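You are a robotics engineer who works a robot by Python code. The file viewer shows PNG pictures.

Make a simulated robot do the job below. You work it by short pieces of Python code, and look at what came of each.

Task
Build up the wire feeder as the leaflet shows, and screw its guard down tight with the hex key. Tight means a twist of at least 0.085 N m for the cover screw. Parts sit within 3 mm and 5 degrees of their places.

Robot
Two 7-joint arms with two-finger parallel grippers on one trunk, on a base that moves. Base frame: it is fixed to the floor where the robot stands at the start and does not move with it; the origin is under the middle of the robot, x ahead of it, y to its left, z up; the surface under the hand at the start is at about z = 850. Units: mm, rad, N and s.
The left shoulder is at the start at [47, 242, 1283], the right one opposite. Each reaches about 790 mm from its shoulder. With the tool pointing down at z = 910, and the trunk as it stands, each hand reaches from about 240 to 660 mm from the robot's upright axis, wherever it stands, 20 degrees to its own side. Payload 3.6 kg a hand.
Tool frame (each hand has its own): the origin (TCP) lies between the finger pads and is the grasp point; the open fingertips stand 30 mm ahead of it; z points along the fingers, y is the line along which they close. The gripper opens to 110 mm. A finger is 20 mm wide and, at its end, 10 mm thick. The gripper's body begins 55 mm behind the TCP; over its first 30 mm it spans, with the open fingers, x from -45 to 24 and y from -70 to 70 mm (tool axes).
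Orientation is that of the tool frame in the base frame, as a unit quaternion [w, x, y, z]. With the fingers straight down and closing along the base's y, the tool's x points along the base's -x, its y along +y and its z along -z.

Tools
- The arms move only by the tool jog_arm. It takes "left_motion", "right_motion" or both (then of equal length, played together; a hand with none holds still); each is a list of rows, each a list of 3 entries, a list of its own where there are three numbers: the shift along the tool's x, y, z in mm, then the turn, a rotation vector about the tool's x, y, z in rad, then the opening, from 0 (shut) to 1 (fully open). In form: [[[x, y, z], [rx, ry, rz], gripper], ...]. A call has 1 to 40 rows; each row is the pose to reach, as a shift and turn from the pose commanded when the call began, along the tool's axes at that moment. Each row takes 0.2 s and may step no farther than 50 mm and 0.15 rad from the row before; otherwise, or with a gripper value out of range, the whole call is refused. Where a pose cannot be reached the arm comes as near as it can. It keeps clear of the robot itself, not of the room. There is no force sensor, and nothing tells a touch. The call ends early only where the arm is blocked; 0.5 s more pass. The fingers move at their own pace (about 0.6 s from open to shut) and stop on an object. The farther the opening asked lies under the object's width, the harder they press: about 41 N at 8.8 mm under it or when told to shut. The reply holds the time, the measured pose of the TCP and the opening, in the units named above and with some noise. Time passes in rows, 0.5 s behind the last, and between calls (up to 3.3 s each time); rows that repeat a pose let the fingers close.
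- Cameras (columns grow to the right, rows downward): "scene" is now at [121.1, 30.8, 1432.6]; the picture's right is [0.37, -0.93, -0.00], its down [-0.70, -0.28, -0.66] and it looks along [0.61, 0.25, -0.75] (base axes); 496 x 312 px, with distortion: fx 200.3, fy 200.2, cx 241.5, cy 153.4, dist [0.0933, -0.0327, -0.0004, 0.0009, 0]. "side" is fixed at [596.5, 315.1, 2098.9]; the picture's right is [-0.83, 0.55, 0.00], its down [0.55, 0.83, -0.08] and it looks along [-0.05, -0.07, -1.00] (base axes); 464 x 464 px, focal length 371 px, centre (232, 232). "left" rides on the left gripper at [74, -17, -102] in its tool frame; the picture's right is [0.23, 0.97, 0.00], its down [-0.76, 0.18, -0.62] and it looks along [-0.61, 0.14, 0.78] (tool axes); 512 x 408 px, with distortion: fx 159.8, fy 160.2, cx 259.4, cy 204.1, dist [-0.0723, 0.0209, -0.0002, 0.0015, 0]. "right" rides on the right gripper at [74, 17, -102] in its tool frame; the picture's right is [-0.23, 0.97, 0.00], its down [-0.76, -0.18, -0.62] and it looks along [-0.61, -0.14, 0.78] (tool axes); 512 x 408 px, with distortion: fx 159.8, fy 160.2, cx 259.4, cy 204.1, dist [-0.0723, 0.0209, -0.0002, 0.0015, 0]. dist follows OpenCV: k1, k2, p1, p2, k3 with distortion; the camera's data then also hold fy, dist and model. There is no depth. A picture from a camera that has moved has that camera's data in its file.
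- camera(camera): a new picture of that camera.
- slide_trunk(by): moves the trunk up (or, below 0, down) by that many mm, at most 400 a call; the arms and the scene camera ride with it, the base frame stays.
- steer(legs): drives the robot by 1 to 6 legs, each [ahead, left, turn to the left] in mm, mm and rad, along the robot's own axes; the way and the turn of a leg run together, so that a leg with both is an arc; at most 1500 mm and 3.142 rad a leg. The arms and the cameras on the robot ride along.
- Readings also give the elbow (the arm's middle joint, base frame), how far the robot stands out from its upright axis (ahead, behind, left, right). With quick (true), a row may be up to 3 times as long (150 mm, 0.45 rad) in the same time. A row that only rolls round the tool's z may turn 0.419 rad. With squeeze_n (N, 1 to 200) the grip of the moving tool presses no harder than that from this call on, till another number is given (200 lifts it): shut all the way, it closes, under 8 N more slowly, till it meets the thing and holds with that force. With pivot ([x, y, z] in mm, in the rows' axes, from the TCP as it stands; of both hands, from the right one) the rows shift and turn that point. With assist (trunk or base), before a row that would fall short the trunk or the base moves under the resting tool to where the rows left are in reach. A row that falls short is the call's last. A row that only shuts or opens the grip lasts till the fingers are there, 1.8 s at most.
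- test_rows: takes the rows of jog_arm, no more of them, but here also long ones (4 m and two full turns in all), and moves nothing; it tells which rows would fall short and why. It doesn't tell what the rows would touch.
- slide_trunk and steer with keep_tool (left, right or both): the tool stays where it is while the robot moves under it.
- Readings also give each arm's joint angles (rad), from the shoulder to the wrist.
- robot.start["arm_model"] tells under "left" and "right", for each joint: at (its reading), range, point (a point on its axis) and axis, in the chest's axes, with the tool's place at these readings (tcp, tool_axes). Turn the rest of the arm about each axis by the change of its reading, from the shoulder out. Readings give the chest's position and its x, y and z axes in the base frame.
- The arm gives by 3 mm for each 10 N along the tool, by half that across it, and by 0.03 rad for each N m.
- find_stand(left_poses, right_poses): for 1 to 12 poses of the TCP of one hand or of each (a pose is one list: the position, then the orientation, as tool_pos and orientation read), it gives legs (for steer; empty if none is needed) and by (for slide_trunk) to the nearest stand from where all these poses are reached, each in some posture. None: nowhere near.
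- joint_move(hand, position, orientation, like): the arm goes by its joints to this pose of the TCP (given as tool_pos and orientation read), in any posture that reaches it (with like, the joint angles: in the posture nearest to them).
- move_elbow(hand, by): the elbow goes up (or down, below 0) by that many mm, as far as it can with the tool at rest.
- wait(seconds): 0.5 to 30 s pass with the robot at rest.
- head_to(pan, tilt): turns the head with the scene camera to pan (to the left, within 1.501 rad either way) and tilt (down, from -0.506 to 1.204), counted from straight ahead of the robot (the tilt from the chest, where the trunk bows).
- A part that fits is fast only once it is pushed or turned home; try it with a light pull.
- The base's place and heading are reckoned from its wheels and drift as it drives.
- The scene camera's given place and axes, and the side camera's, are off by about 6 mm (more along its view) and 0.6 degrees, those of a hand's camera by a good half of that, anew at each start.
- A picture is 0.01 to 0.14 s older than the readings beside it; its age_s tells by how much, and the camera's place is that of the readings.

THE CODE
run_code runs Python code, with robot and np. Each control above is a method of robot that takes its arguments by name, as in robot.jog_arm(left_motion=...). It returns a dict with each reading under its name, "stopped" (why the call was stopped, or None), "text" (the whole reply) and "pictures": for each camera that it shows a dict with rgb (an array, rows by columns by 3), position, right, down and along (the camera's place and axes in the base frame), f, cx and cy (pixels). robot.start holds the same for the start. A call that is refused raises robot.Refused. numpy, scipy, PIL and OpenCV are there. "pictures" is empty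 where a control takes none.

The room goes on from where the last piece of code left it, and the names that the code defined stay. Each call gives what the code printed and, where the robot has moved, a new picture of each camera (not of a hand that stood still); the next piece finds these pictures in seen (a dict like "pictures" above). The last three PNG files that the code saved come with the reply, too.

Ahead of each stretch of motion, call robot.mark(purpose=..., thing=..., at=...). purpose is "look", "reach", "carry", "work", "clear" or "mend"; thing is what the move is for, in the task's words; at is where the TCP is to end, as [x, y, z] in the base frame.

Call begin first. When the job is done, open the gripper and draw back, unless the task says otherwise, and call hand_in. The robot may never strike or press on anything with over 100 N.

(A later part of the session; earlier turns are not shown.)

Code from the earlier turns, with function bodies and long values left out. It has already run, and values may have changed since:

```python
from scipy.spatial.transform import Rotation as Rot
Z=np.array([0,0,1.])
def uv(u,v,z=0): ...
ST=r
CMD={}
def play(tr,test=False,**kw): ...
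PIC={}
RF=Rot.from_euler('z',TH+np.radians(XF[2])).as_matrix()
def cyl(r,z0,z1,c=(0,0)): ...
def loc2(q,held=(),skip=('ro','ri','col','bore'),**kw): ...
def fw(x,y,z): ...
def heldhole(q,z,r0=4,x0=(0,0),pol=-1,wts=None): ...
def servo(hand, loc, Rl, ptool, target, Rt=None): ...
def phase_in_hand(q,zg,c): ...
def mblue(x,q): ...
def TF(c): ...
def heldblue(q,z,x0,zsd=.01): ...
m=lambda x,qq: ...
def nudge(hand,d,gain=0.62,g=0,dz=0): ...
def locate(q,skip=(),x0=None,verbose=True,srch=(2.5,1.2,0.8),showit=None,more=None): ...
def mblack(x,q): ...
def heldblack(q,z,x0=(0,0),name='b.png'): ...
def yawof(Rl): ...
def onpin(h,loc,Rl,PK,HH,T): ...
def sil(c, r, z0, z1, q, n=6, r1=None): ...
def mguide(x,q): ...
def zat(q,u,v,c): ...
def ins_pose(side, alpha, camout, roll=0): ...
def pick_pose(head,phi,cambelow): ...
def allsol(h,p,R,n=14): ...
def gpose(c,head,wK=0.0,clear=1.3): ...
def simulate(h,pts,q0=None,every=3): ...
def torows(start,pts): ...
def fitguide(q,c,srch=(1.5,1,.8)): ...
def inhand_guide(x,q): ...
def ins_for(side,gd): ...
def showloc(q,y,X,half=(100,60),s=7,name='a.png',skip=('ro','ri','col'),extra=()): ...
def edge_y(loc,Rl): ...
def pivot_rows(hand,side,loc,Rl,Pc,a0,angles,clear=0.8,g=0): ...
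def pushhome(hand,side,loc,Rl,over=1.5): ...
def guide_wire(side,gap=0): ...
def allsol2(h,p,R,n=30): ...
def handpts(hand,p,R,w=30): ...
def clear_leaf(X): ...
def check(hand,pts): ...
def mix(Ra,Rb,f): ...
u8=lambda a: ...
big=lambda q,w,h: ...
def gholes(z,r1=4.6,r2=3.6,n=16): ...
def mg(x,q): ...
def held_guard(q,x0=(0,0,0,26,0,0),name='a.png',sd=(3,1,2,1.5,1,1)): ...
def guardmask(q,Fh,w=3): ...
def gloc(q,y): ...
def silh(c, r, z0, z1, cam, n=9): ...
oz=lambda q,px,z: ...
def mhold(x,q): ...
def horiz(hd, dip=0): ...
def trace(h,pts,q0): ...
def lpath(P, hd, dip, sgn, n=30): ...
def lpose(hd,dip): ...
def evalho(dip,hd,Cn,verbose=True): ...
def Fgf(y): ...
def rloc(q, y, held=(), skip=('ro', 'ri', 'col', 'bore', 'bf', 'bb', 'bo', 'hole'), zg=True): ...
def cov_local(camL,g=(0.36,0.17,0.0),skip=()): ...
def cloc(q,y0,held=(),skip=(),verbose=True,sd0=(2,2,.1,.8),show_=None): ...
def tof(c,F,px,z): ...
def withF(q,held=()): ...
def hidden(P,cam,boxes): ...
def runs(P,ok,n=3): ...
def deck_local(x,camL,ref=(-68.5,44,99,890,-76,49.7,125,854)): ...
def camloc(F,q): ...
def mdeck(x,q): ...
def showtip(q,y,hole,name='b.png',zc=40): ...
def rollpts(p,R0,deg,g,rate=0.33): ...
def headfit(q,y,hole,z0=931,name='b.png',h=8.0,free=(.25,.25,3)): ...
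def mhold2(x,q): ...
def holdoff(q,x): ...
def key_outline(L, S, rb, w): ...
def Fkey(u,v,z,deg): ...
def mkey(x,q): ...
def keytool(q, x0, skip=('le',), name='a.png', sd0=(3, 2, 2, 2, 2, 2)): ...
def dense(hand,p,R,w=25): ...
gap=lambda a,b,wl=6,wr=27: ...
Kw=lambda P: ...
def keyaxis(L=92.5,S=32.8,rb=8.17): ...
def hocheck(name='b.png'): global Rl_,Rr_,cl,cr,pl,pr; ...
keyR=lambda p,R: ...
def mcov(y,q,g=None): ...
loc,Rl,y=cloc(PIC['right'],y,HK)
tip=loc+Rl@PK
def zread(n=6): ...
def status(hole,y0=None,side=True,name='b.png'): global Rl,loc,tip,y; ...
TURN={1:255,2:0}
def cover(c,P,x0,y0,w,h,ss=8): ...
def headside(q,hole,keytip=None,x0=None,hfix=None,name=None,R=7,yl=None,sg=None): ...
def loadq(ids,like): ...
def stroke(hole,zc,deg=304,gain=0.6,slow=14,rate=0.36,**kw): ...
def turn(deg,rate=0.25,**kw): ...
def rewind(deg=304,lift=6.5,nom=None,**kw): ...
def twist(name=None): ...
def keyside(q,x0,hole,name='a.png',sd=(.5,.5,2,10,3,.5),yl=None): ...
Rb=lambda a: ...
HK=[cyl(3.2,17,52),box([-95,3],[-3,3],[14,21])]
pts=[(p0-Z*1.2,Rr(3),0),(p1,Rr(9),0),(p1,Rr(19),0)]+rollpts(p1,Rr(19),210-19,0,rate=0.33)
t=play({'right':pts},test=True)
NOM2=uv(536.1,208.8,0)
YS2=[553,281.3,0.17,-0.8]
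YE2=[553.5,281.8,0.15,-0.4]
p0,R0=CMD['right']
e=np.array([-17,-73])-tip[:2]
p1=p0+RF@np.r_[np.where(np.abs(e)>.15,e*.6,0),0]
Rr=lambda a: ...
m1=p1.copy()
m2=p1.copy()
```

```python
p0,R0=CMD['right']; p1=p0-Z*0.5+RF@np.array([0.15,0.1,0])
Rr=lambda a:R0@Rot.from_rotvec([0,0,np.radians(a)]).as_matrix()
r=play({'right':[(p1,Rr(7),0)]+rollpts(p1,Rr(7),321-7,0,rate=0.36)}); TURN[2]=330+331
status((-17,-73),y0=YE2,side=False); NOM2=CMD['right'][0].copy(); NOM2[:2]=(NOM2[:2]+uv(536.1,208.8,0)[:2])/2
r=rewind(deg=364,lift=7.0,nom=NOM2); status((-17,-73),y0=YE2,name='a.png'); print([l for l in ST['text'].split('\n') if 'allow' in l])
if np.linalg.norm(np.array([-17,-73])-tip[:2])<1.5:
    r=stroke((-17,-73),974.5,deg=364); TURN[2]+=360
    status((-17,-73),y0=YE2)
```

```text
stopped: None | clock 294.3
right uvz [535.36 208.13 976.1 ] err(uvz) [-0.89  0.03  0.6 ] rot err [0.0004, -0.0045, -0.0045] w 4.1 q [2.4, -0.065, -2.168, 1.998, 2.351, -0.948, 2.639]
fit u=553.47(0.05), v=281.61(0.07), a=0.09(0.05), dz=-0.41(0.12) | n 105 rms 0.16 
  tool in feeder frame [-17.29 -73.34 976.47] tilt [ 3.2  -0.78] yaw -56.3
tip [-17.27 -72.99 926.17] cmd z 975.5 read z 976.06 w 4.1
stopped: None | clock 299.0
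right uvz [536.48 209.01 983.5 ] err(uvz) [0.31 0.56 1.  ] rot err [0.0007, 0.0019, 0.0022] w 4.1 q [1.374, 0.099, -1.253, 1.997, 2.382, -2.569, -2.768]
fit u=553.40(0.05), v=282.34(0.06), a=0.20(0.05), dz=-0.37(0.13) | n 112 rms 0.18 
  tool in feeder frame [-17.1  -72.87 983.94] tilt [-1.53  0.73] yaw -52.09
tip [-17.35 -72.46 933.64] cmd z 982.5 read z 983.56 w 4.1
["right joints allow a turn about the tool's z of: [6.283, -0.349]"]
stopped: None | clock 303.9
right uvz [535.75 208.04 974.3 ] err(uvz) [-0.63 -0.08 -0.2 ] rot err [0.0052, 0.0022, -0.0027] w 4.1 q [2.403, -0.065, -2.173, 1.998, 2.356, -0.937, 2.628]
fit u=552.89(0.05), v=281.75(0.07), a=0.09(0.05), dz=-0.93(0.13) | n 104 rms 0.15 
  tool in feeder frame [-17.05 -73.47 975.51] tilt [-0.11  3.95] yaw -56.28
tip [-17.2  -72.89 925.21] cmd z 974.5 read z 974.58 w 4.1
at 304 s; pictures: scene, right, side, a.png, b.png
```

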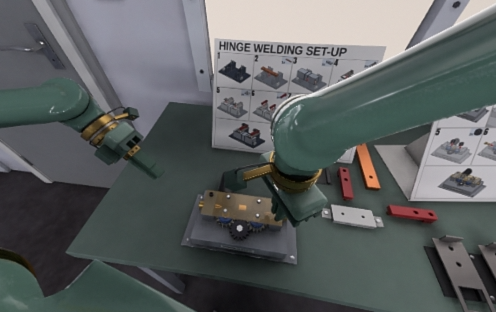

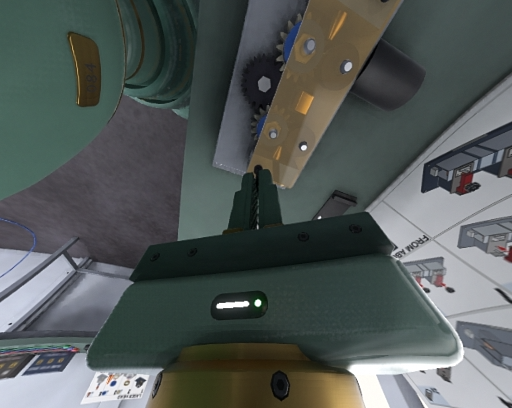

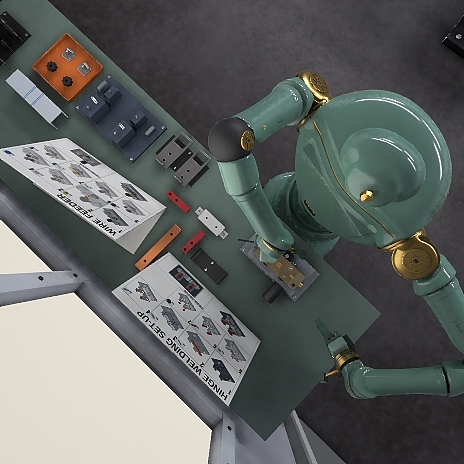

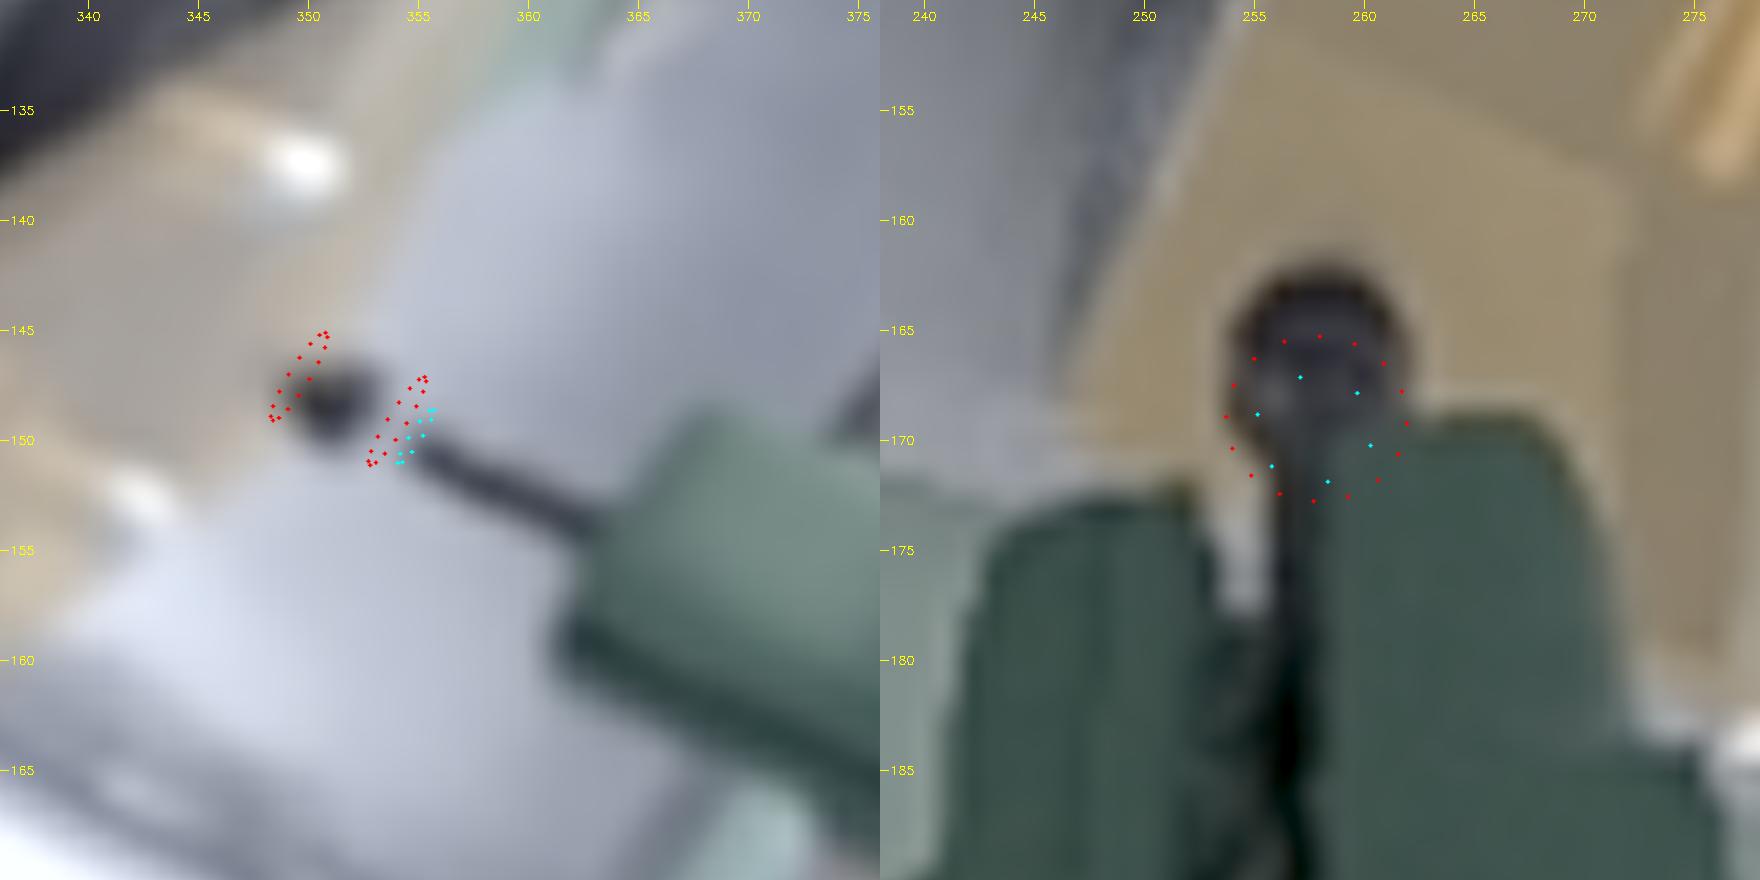

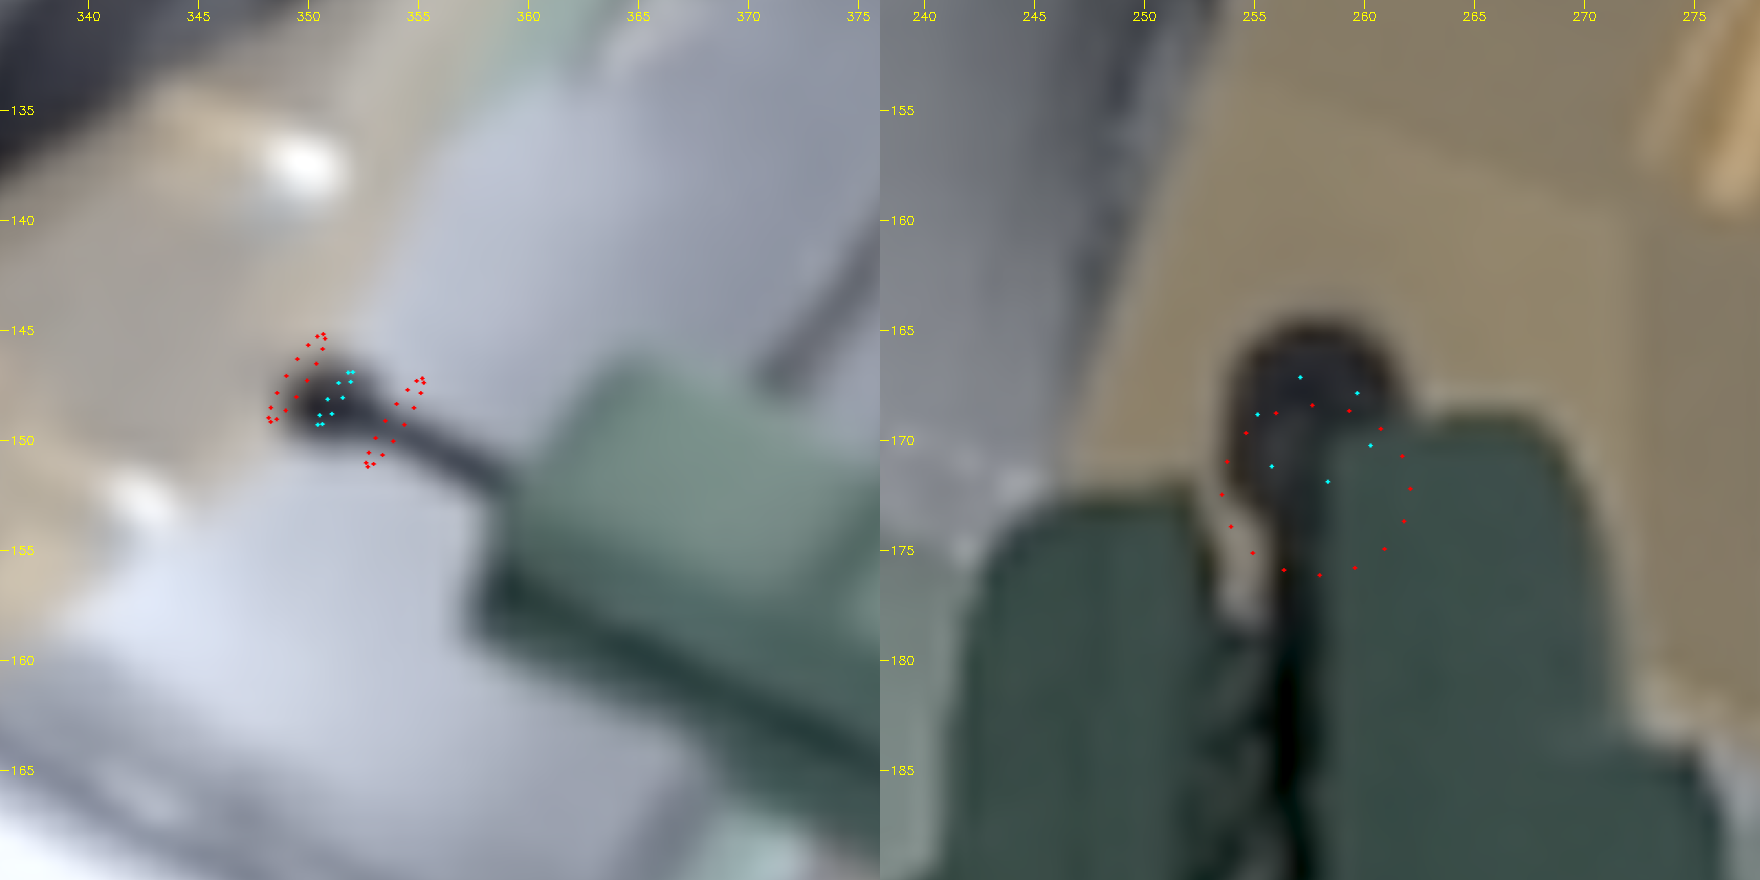

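```python
r=rewind(deg=364,lift=6.8,nom=NOM2); status((-17,-73),y0=YE2,name='a.png')
WL2=[]
if np.linalg.norm(np.array([-17,-73])-tip[:2])<1.5:
    r=stroke((-17,-73),973.5,deg=244); TURN[2]+=240; WL2.append((TURN[2],r['right_width']))
    status((-17,-73),y0=[553,282,0.1,-0.5],side=False)
    if tip[2]<925.4 and r['right_width']<4.25:
        for i in range(3):
            w=turn(40,rate=0.33,squeeze_n=18); TURN[2]+=40; WL2.append((TURN[2],w))
            if w>4.65: break
        status((-17,-73),y0=YE2)
print(WL2)
```

```text
stopped: None | clock 308.5
right uvz [536.37 208.52 981.5 ] err(uvz) [0.2  0.07 0.2 ] rot err [-0.005, 0.0039, 0.0022] w 4.1 q [1.363, 0.096, -1.251, 1.993, 2.388, -2.587, -2.761]
fit u=553.36(0.05), v=281.31(0.06), a=0.24(0.05), dz=0.66(0.13) | n 106 rms 0.17 
  tool in feeder frame [-16.73 -72.95 981.07] tilt [-3.09 -5.58] yaw -52.1
tip [-17.05 -72.85 930.77] cmd z 981.3 read z 981.73 w 4.1
stopped: None | clock 312.5
right uvz [537.32 209.53 975.  ] err(uvz) [1.15 1.08 1.5 ] rot err [0.0072, 0.0006, -0.0036] w 4.1 q [2.035, 0.119, -1.852, 2.002, 2.171, -1.449, 0.887]
fit u=552.79(0.06), v=282.72(0.09), a=-0.04(0.05), dz=-2.09(0.35) | n 110 rms 0.19 
  tool in feeder frame [-16.54 -73.14 976.91] tilt [0.44 7.27] yaw 63.84
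tip [-16.79 -73.09 926.61] cmd z 973.5 read z 974.82 w 4.1
[(1261, 4.1)]
at 312 s; pictures: scene, right, side, a.png
```

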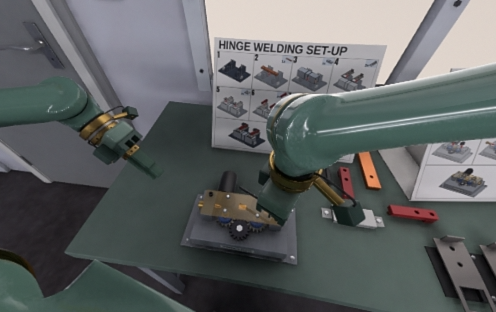

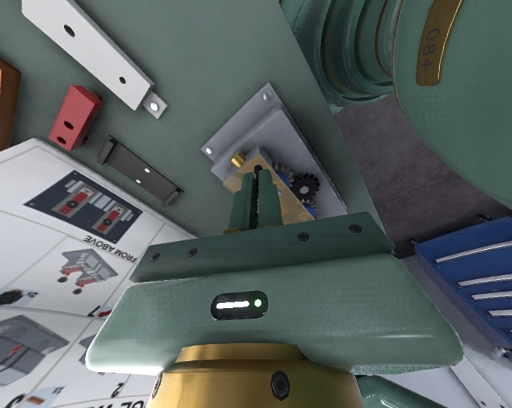

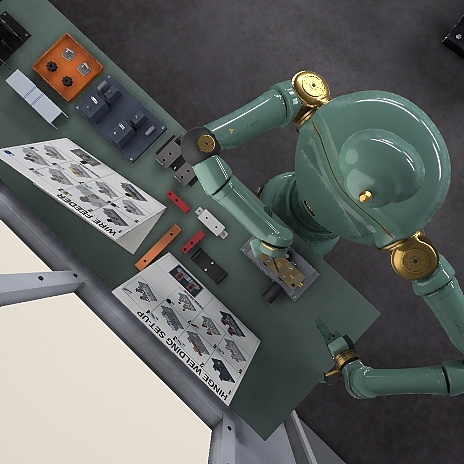

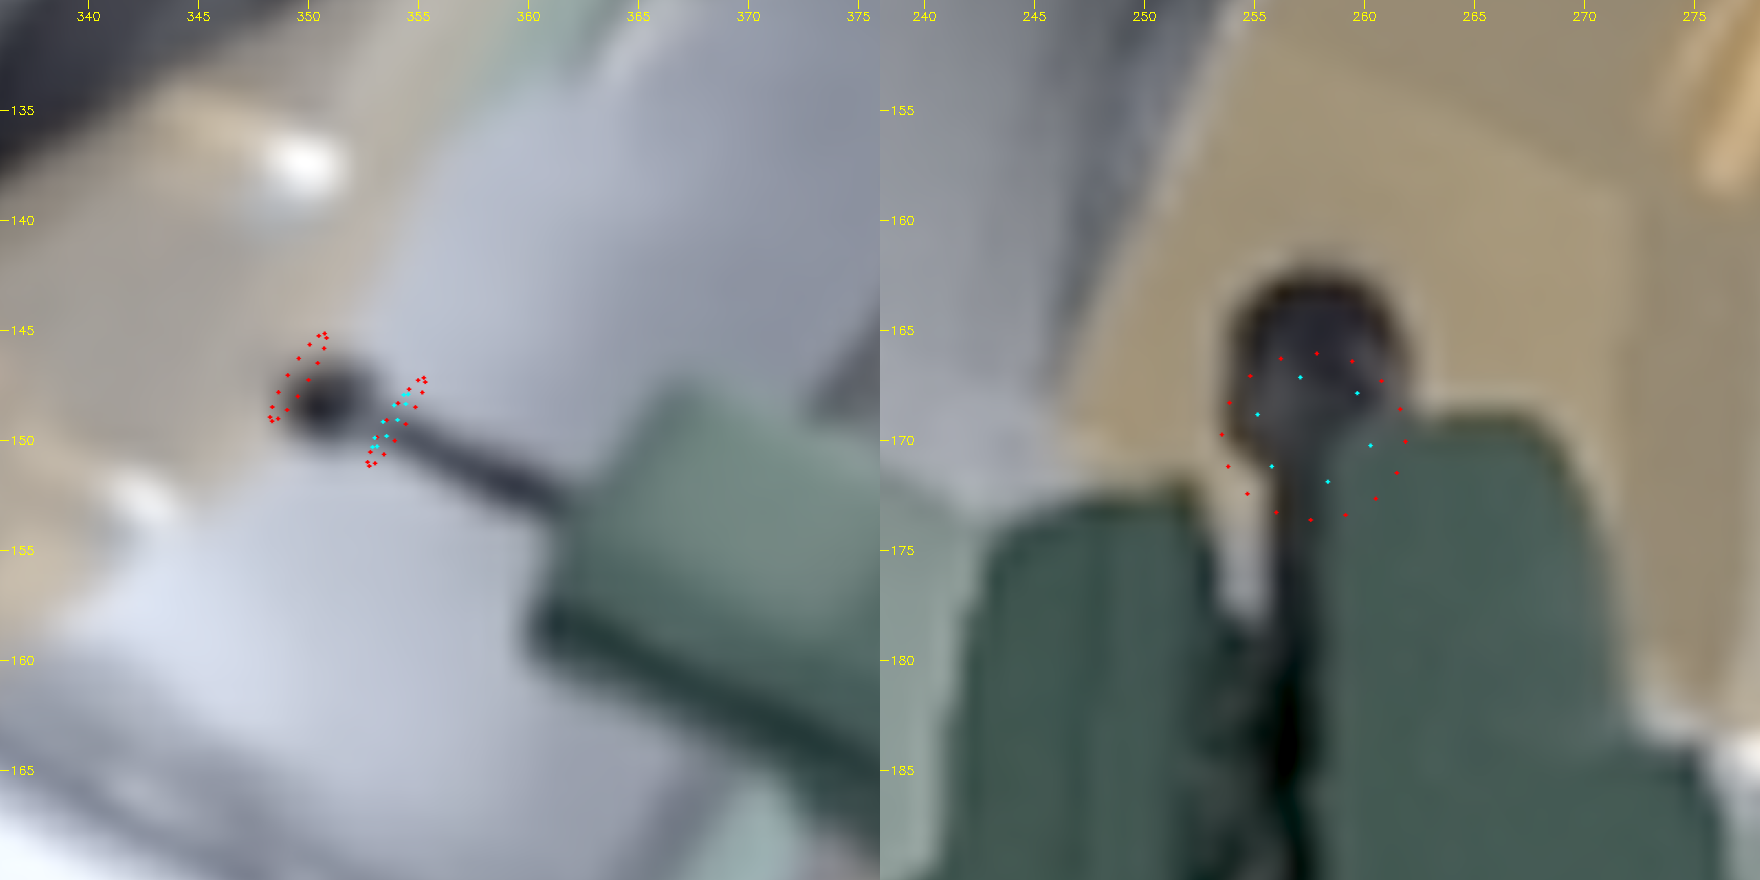

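```python
import inspect
robot.mark(purpose="work",thing="cover screw (right) with the hex key",at=[float(v) for v in CMD['right'][0]])
for i in range(3):
    w=turn(40,rate=0.33,squeeze_n=18); TURN[2]+=40
    print(i,w,ST['stopped'],ST['right_tool_pos'] if 'right_tool_pos' in ST else '')
    if w>4.95: break
status((-17,-73),y0=YE2)
```

```text
stopped: None | clock 313.6
right uvz [537.79 209.33 974.9 ] err(uvz) [1.61 0.88 1.4 ] rot err [0.0051, 0.0038, 0.0001] w 4.3 q [2.159, 0.08, -1.944, 2.002, 2.218, -1.3, 1.491]
0 4.3 None [478.5, 322.6, 974.9]
stopped: None | clock 314.8
right uvz [537.79 209.33 974.9 ] err(uvz) [1.61 0.88 1.4 ] rot err [-0.0018, 0.0061, -0.0027] w 4.3 q [2.295, 0.016, -2.056, 2.0, 2.285, -1.124, 2.07]
1 4.3 None [478.5, 322.6, 974.9]
stopped: None | clock 316.0
right uvz [537.65 209.15 974.8 ] err(uvz) [1.47 0.7  1.3 ] rot err [-0.0004, 0.0045, -0.009] w 4.3 q [2.435, -0.068, -2.171, 2.002, 2.391, -0.937, 2.613]
2 4.3 None [478.4, 322.4, 974.8]
fit u=554.52(0.04), v=281.86(0.07), a=0.05(0.05), dz=-0.03(0.12) | n 101 rms 0.14 
  tool in feeder frame [-16.87 -73.27 974.62] tilt [-3.02  0.15] yaw -56.48
tip [-17.16 -72.88 924.32] cmd z 973.5 read z 974.59 w 4.3
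at 316 s; pictures: scene, right, side, b.png
```

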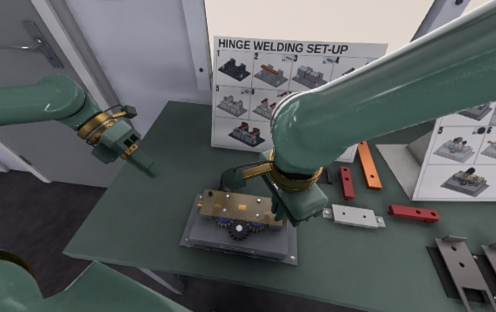

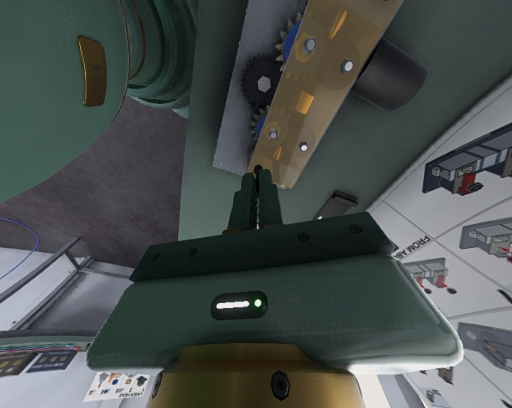

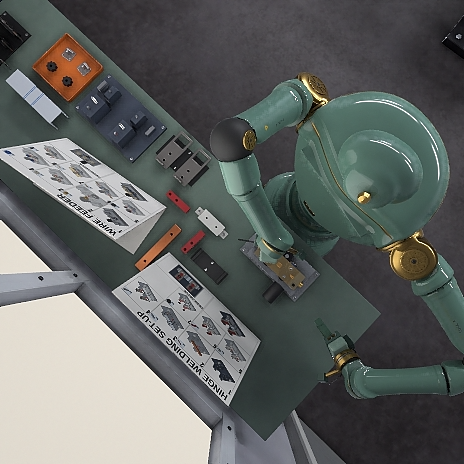

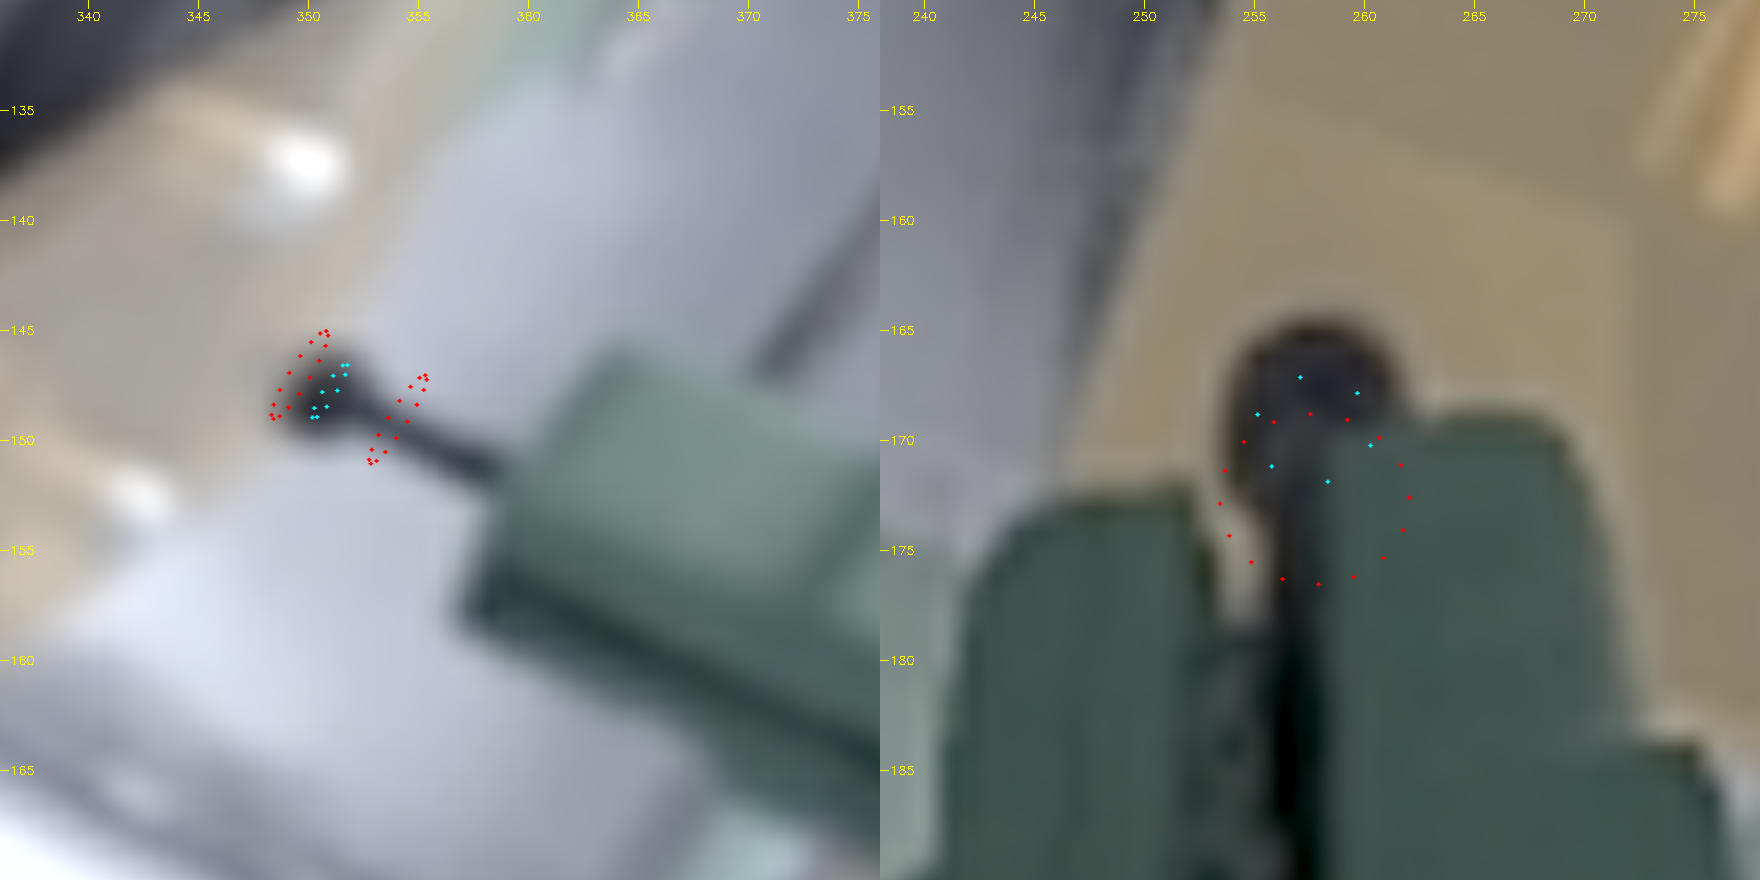

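```python
p0,R0=CMD['right']; Rb=R0@Rot.from_rotvec([0,0,np.radians(-3)]).as_matrix()
p1=p0+Z*6.8; p2=p1.copy(); p2[:2]=NOM2[:2]
pts=[(p0,Rb,0),(p0+Z*1,Rb,0),(p0+Z*4,Rb,0),(p1,Rb,0),(p2,Rb@Rot.from_rotvec([0,0,-0.04]).as_matrix(),0)]
pts+=rollpts(p2,pts[-1][1],-(361-np.degrees(0.04)),0,rate=0.39)
r=play({'right':pts},squeeze_n=35)
status((-17,-73),y0=YE2)
```

```text
stopped: None | clock 321.2
right uvz [536.29 209.05 981.2 ] err(uvz) [0.11 0.6  0.9 ] rot err [0.0031, -0.0032, 0.0003] w 4.2 q [1.372, 0.096, -1.244, 2.004, 2.396, -2.592, -2.744]
fit u=553.81(0.05), v=282.43(0.06), a=0.26(0.05), dz=-0.30(0.13) | n 108 rms 0.18 
  tool in feeder frame [-17.2  -72.93 980.85] tilt [2.92 2.47] yaw -52.26
tip [-17.21 -72.43 930.55] cmd z 980.3 read z 980.54 w 4.2
at 321 s; pictures: scene, right, side, b.png
```

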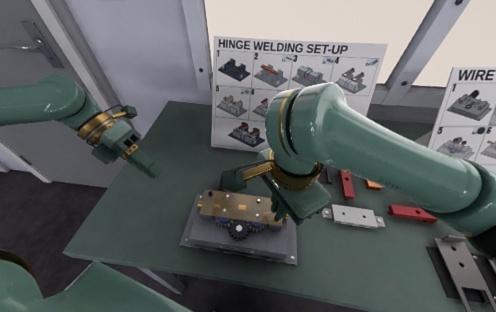

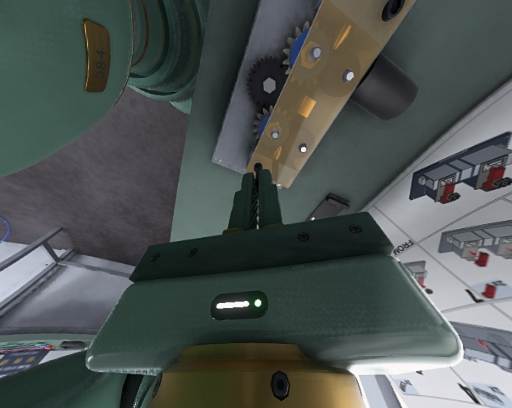

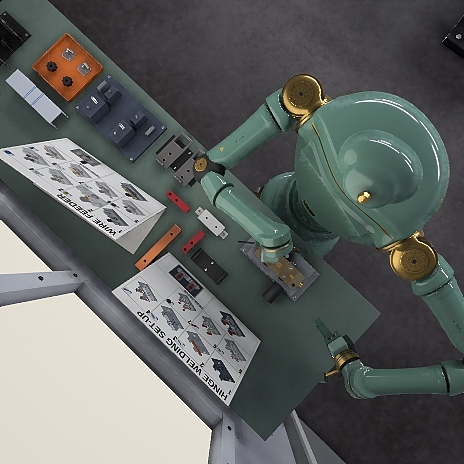

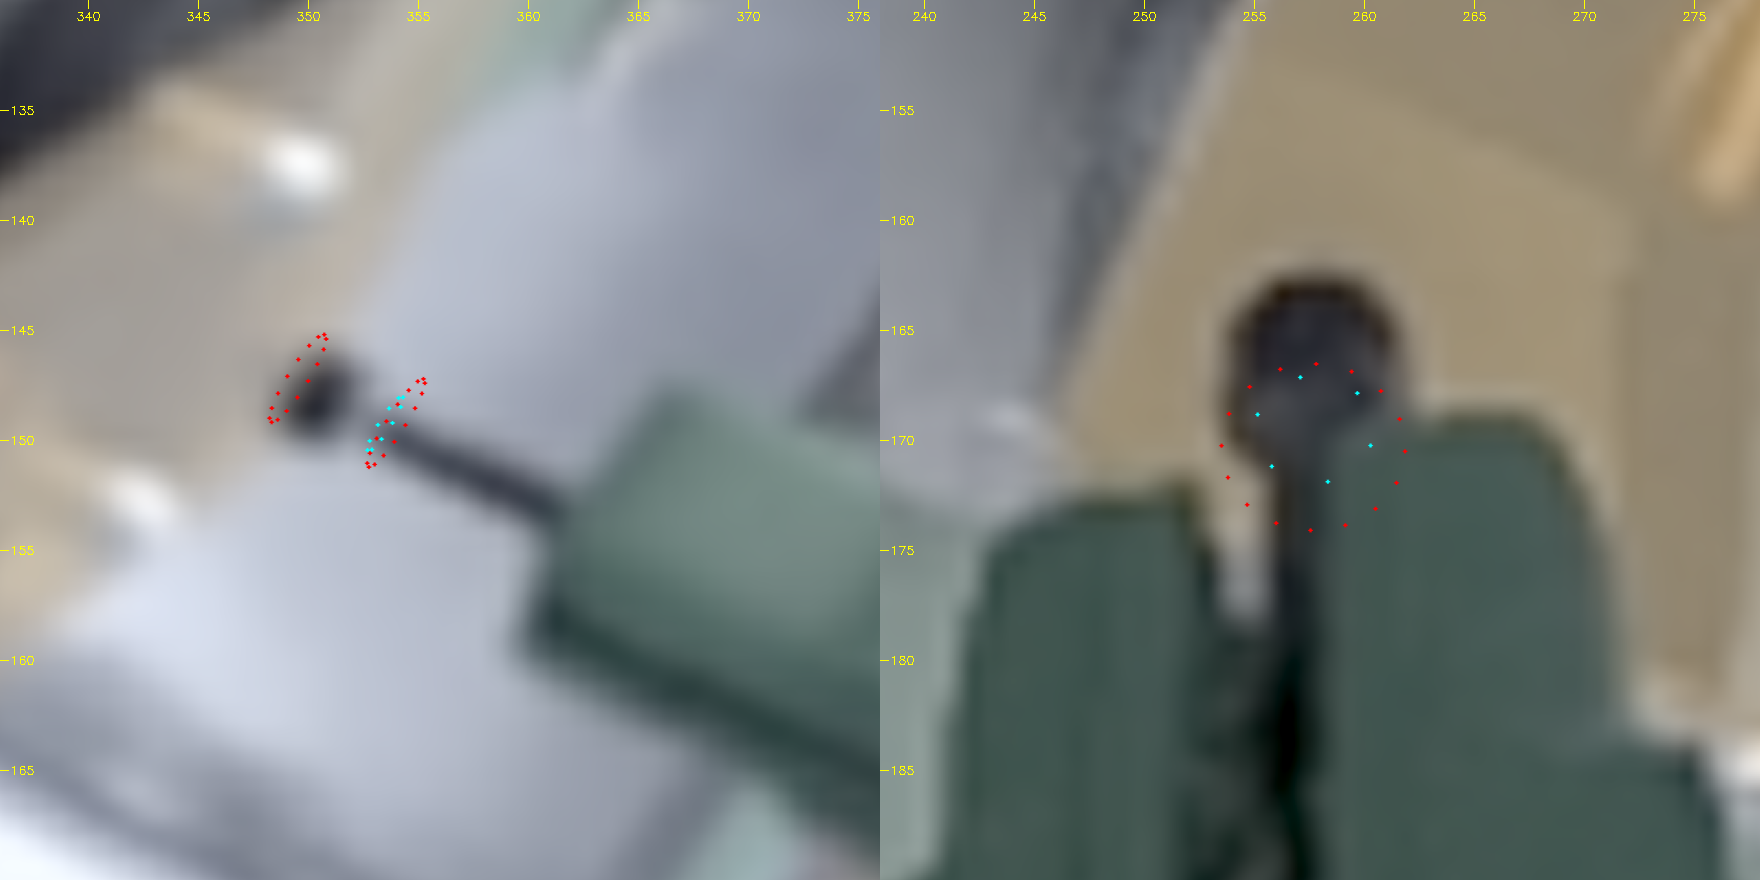

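```python
r=stroke((-17,-73),972.8,deg=24); TURN[2]+=20
status((-17,-73),y0=YE2)
```

```text
stopped: None | clock 322.9
right uvz [536.52 208.69 974.  ] err(uvz) [0.21 0.59 1.2 ] rot err [0.0017, -0.001, 0.0017] w 4.2 q [1.419, 0.12, -1.306, 2.004, 2.304, -2.436, -2.44]
fit u=554.64(0.04), v=281.24(0.13), a=0.10(0.05), dz=-1.14(0.15) | n 114 rms 0.18 
  tool in feeder frame [-17.33 -73.25 974.97] tilt [1.79 2.34] yaw -76.01
tip [-17.24 -72.72 924.67] cmd z 972.8 read z 973.83 w 4.2
at 323 s; pictures: scene, right, side, b.png
```

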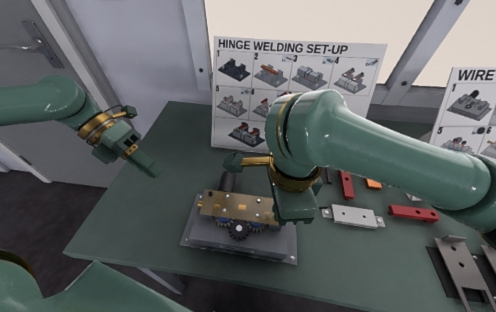

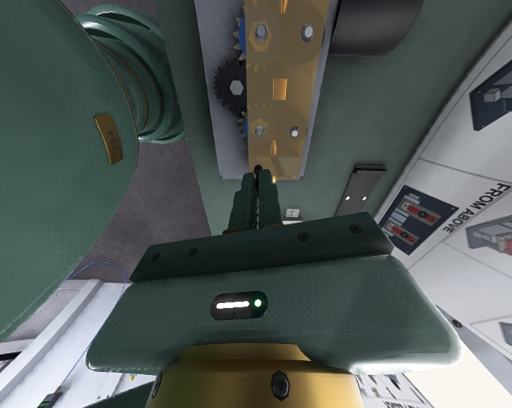

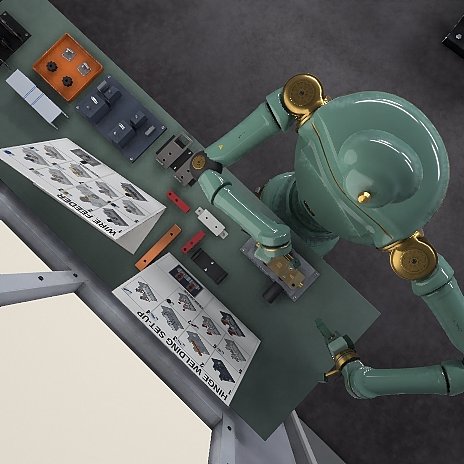

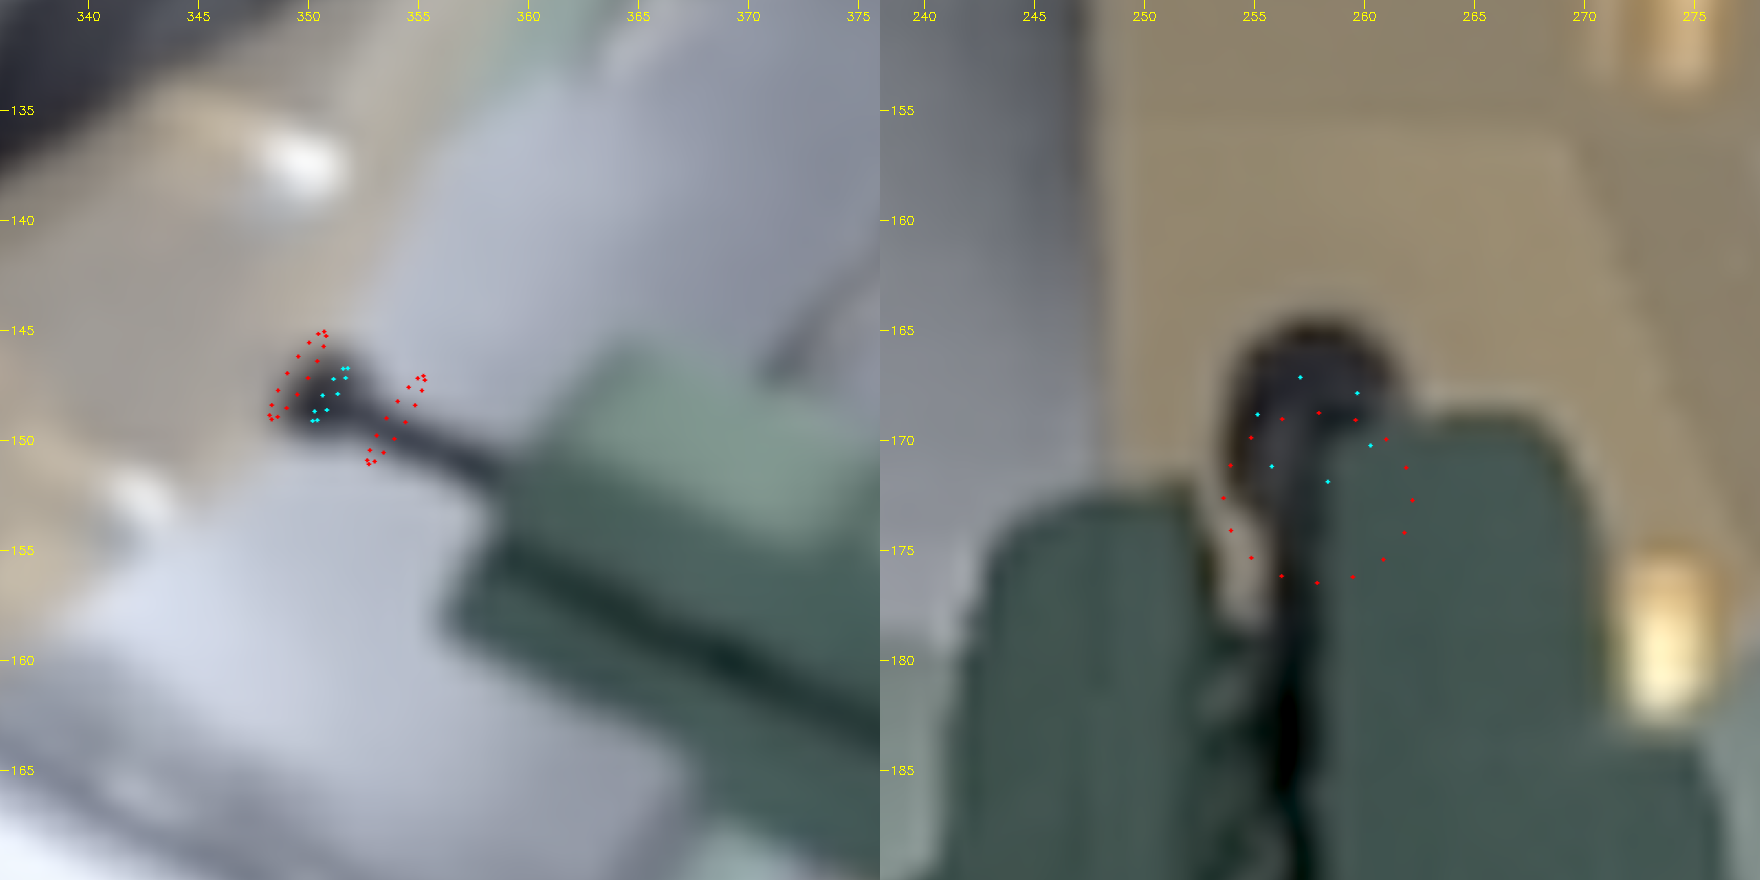

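```python
tot=0
while tot<270:
    w=turn(30,rate=0.3,squeeze_n=18); TURN[2]+=30; tot+=30
    print(tot,w)
    if w>=4.6 or ST['stopped']: break
status((-17,-73),y0=YE2)
```

```text
stopped: None | clock 323.8
right uvz [536.6  209.08 974.  ] err(uvz) [0.3  0.98 1.2 ] rot err [-0.0041, 0.0044, -0.005] w 4.3 q [1.503, 0.133, -1.374, 1.997, 2.264, -2.29, -1.998]
30 4.3
stopped: None | clock 324.8
right uvz [536.46 208.91 973.  ] err(uvz) [0.16 0.8  0.2 ] rot err [0.0008, 0.0027, -0.0072] w 4.3 q [1.599, 0.148, -1.456, 2.002, 2.215, -2.121, -1.562]
60 4.3
stopped: None | clock 325.7
right uvz [536.68 208.96 972.9 ] err(uvz) [0.37 0.86 0.1 ] rot err [-0.0048, 0.003, -0.0041] w 4.3 q [1.676, 0.154, -1.525, 1.997, 2.197, -1.998, -1.108]
90 4.3
stopped: None | clock 326.6
right uvz [536.61 208.67 972.8 ] err(uvz) [0.31 0.56 0.  ] rot err [0.0021, 0.0019, -0.0047] w 4.3 q [1.765, 0.159, -1.604, 2.002, 2.175, -1.854, -0.654]
120 4.3
stopped: None | clock 327.5
right uvz [536.54 208.79 972.7 ] err(uvz) [ 0.23  0.68 -0.1 ] rot err [-0.0013, 0.0025, -0.0013] w 4.3 q [1.845, 0.152, -1.676, 2.002, 2.169, -1.738, -0.188]
150 4.3
stopped: None | clock 328.4
right uvz [536.66 208.86 972.7 ] err(uvz) [ 0.35  0.76 -0.1 ] rot err [-0.0024, 0.0038, -0.0055] w 4.3 q [1.939, 0.138, -1.756, 1.998, 2.176, -1.609, 0.269]
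180 4.3
stopped: None | clock 329.4
right uvz [536.6  209.08 972.6 ] err(uvz) [ 0.3   0.98 -0.2 ] rot err [-0.007, 0.0016, -0.0008] w 4.3 q [2.03, 0.115, -1.822, 2.0, 2.196, -1.503, 0.735]
210 4.3
stopped: None | clock 330.5
right uvz [536.49 208.59 972.6 ] err(uvz) [ 0.19  0.49 -0.2 ] rot err [0.0035, 0.0019, -0.0] w 4.3 q [2.122, 0.098, -1.902, 2.007, 2.206, -1.365, 1.187]
240 4.3
stopped: None | clock 331.7
right uvz [536.86 208.41 972.5 ] err(uvz) [ 0.56  0.3  -0.3 ] rot err [0.0015, 0.0024, 0.0018] w 4.3 q [2.218, 0.059, -1.984, 2.005, 2.243, -1.236, 1.623]
270 4.3
fit u=552.83(0.08), v=281.76(0.09), a=0.27(0.06), dz=-0.49(0.12) | n 114 rms 0.27 
  tool in feeder frame [-16.51 -73.5  973.78] tilt [-2.42  2.31] yaw 13.87
tip [-17.04 -73.38 923.48] cmd z 972.8 read z 973.3 w 4.3
at 332 s; pictures: scene, right, side, b.png
```

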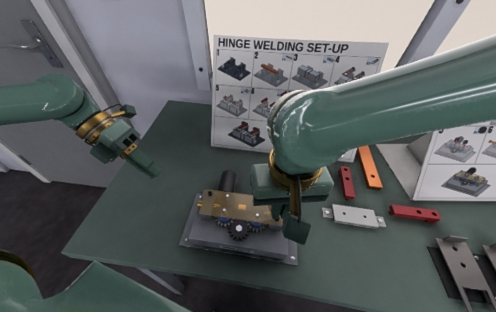

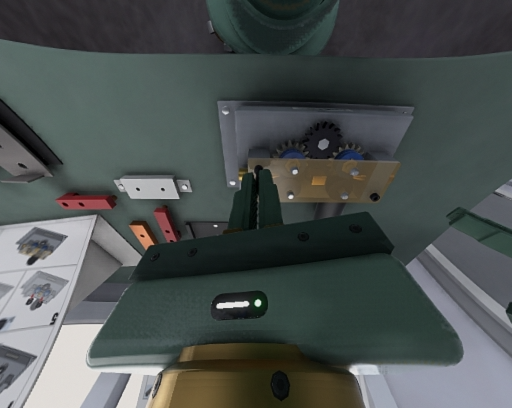

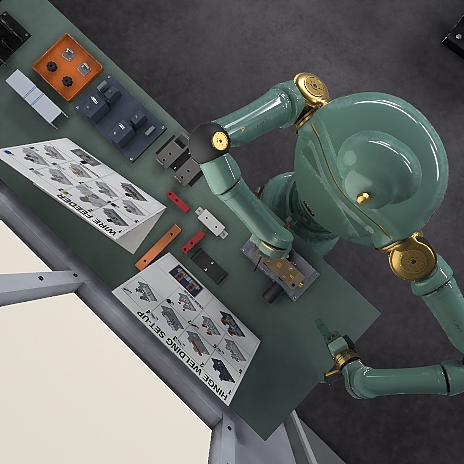

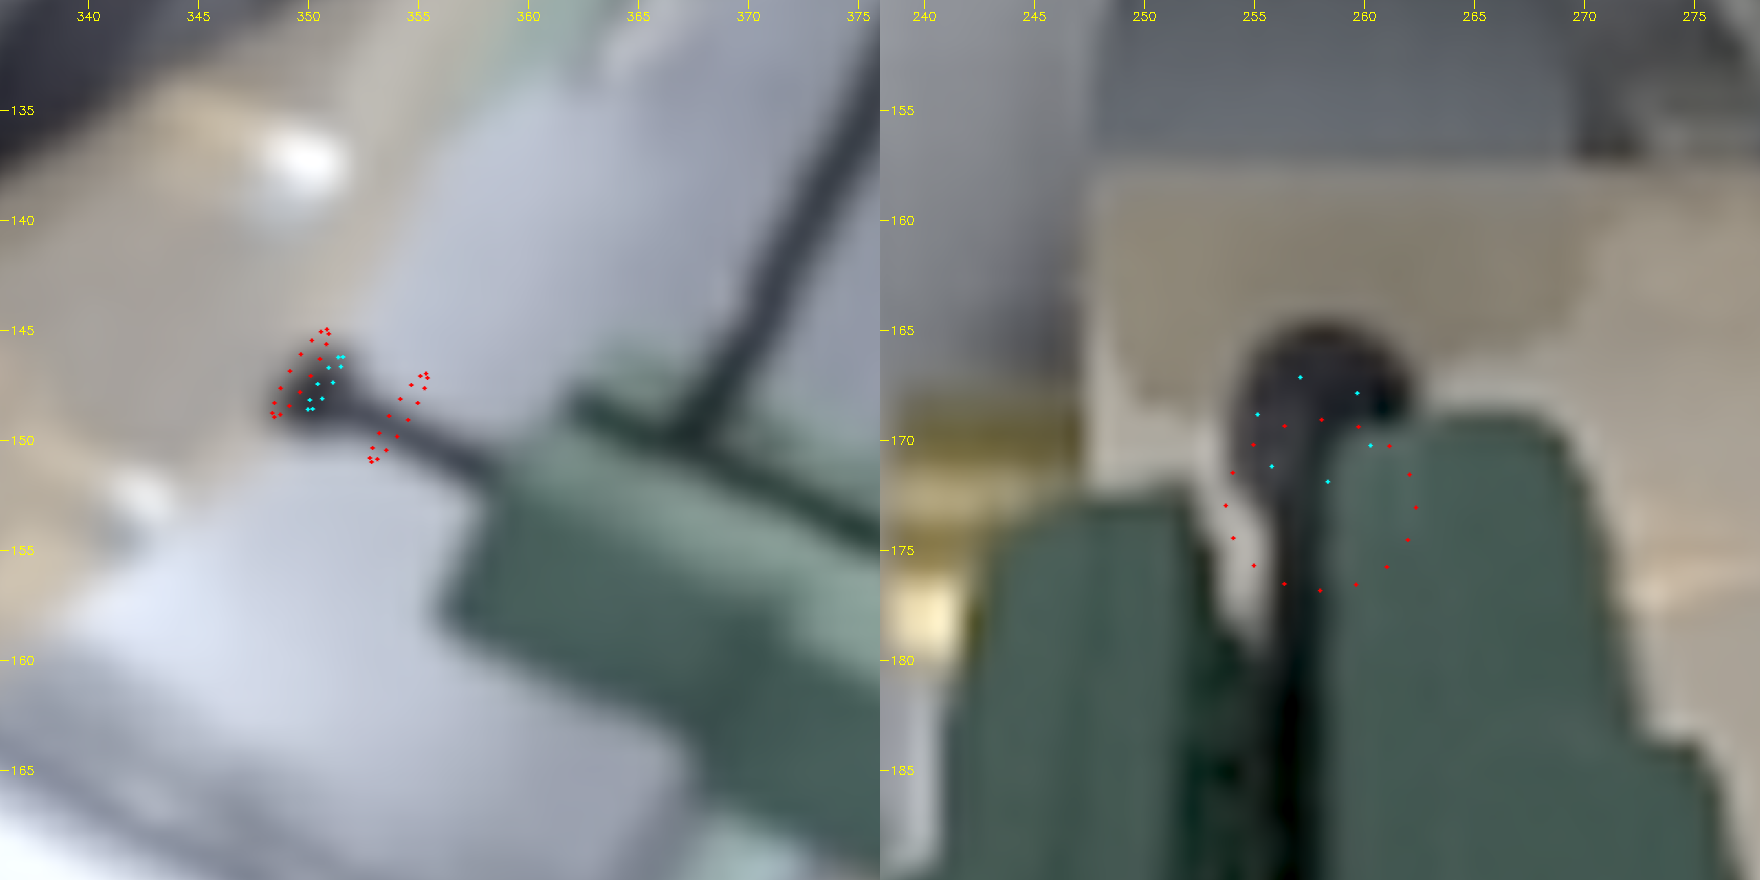

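```python
for i in range(2):
    w=turn(35,rate=0.3,squeeze_n=18); TURN[2]+=35
    print(TURN[2],w)
    if w>=4.6 or ST['stopped']: break
status((-17,-73),y0=YE2)
```

```text
stopped: None | clock 332.8
right uvz [536.2  208.66 974.  ] err(uvz) [-0.1   0.55  1.2 ] rot err [-0.0017, 0.0041, 0.0065] w 4.8 q [2.313, 0.007, -2.073, 2.004, 2.288, -1.094, 2.135]
1706 4.8
fit u=551.53(0.07), v=281.59(0.09), a=0.19(0.05), dz=0.69(0.14) | n 134 rms 0.37 
  tool in feeder frame [-15.44 -73.25 973.06] tilt [-4.39 -0.11] yaw -20.86
tip [-16.   -73.02 922.76] cmd z 972.8 read z 973.75 w 4.8
at 333 s; pictures: scene, right, side, b.png
```

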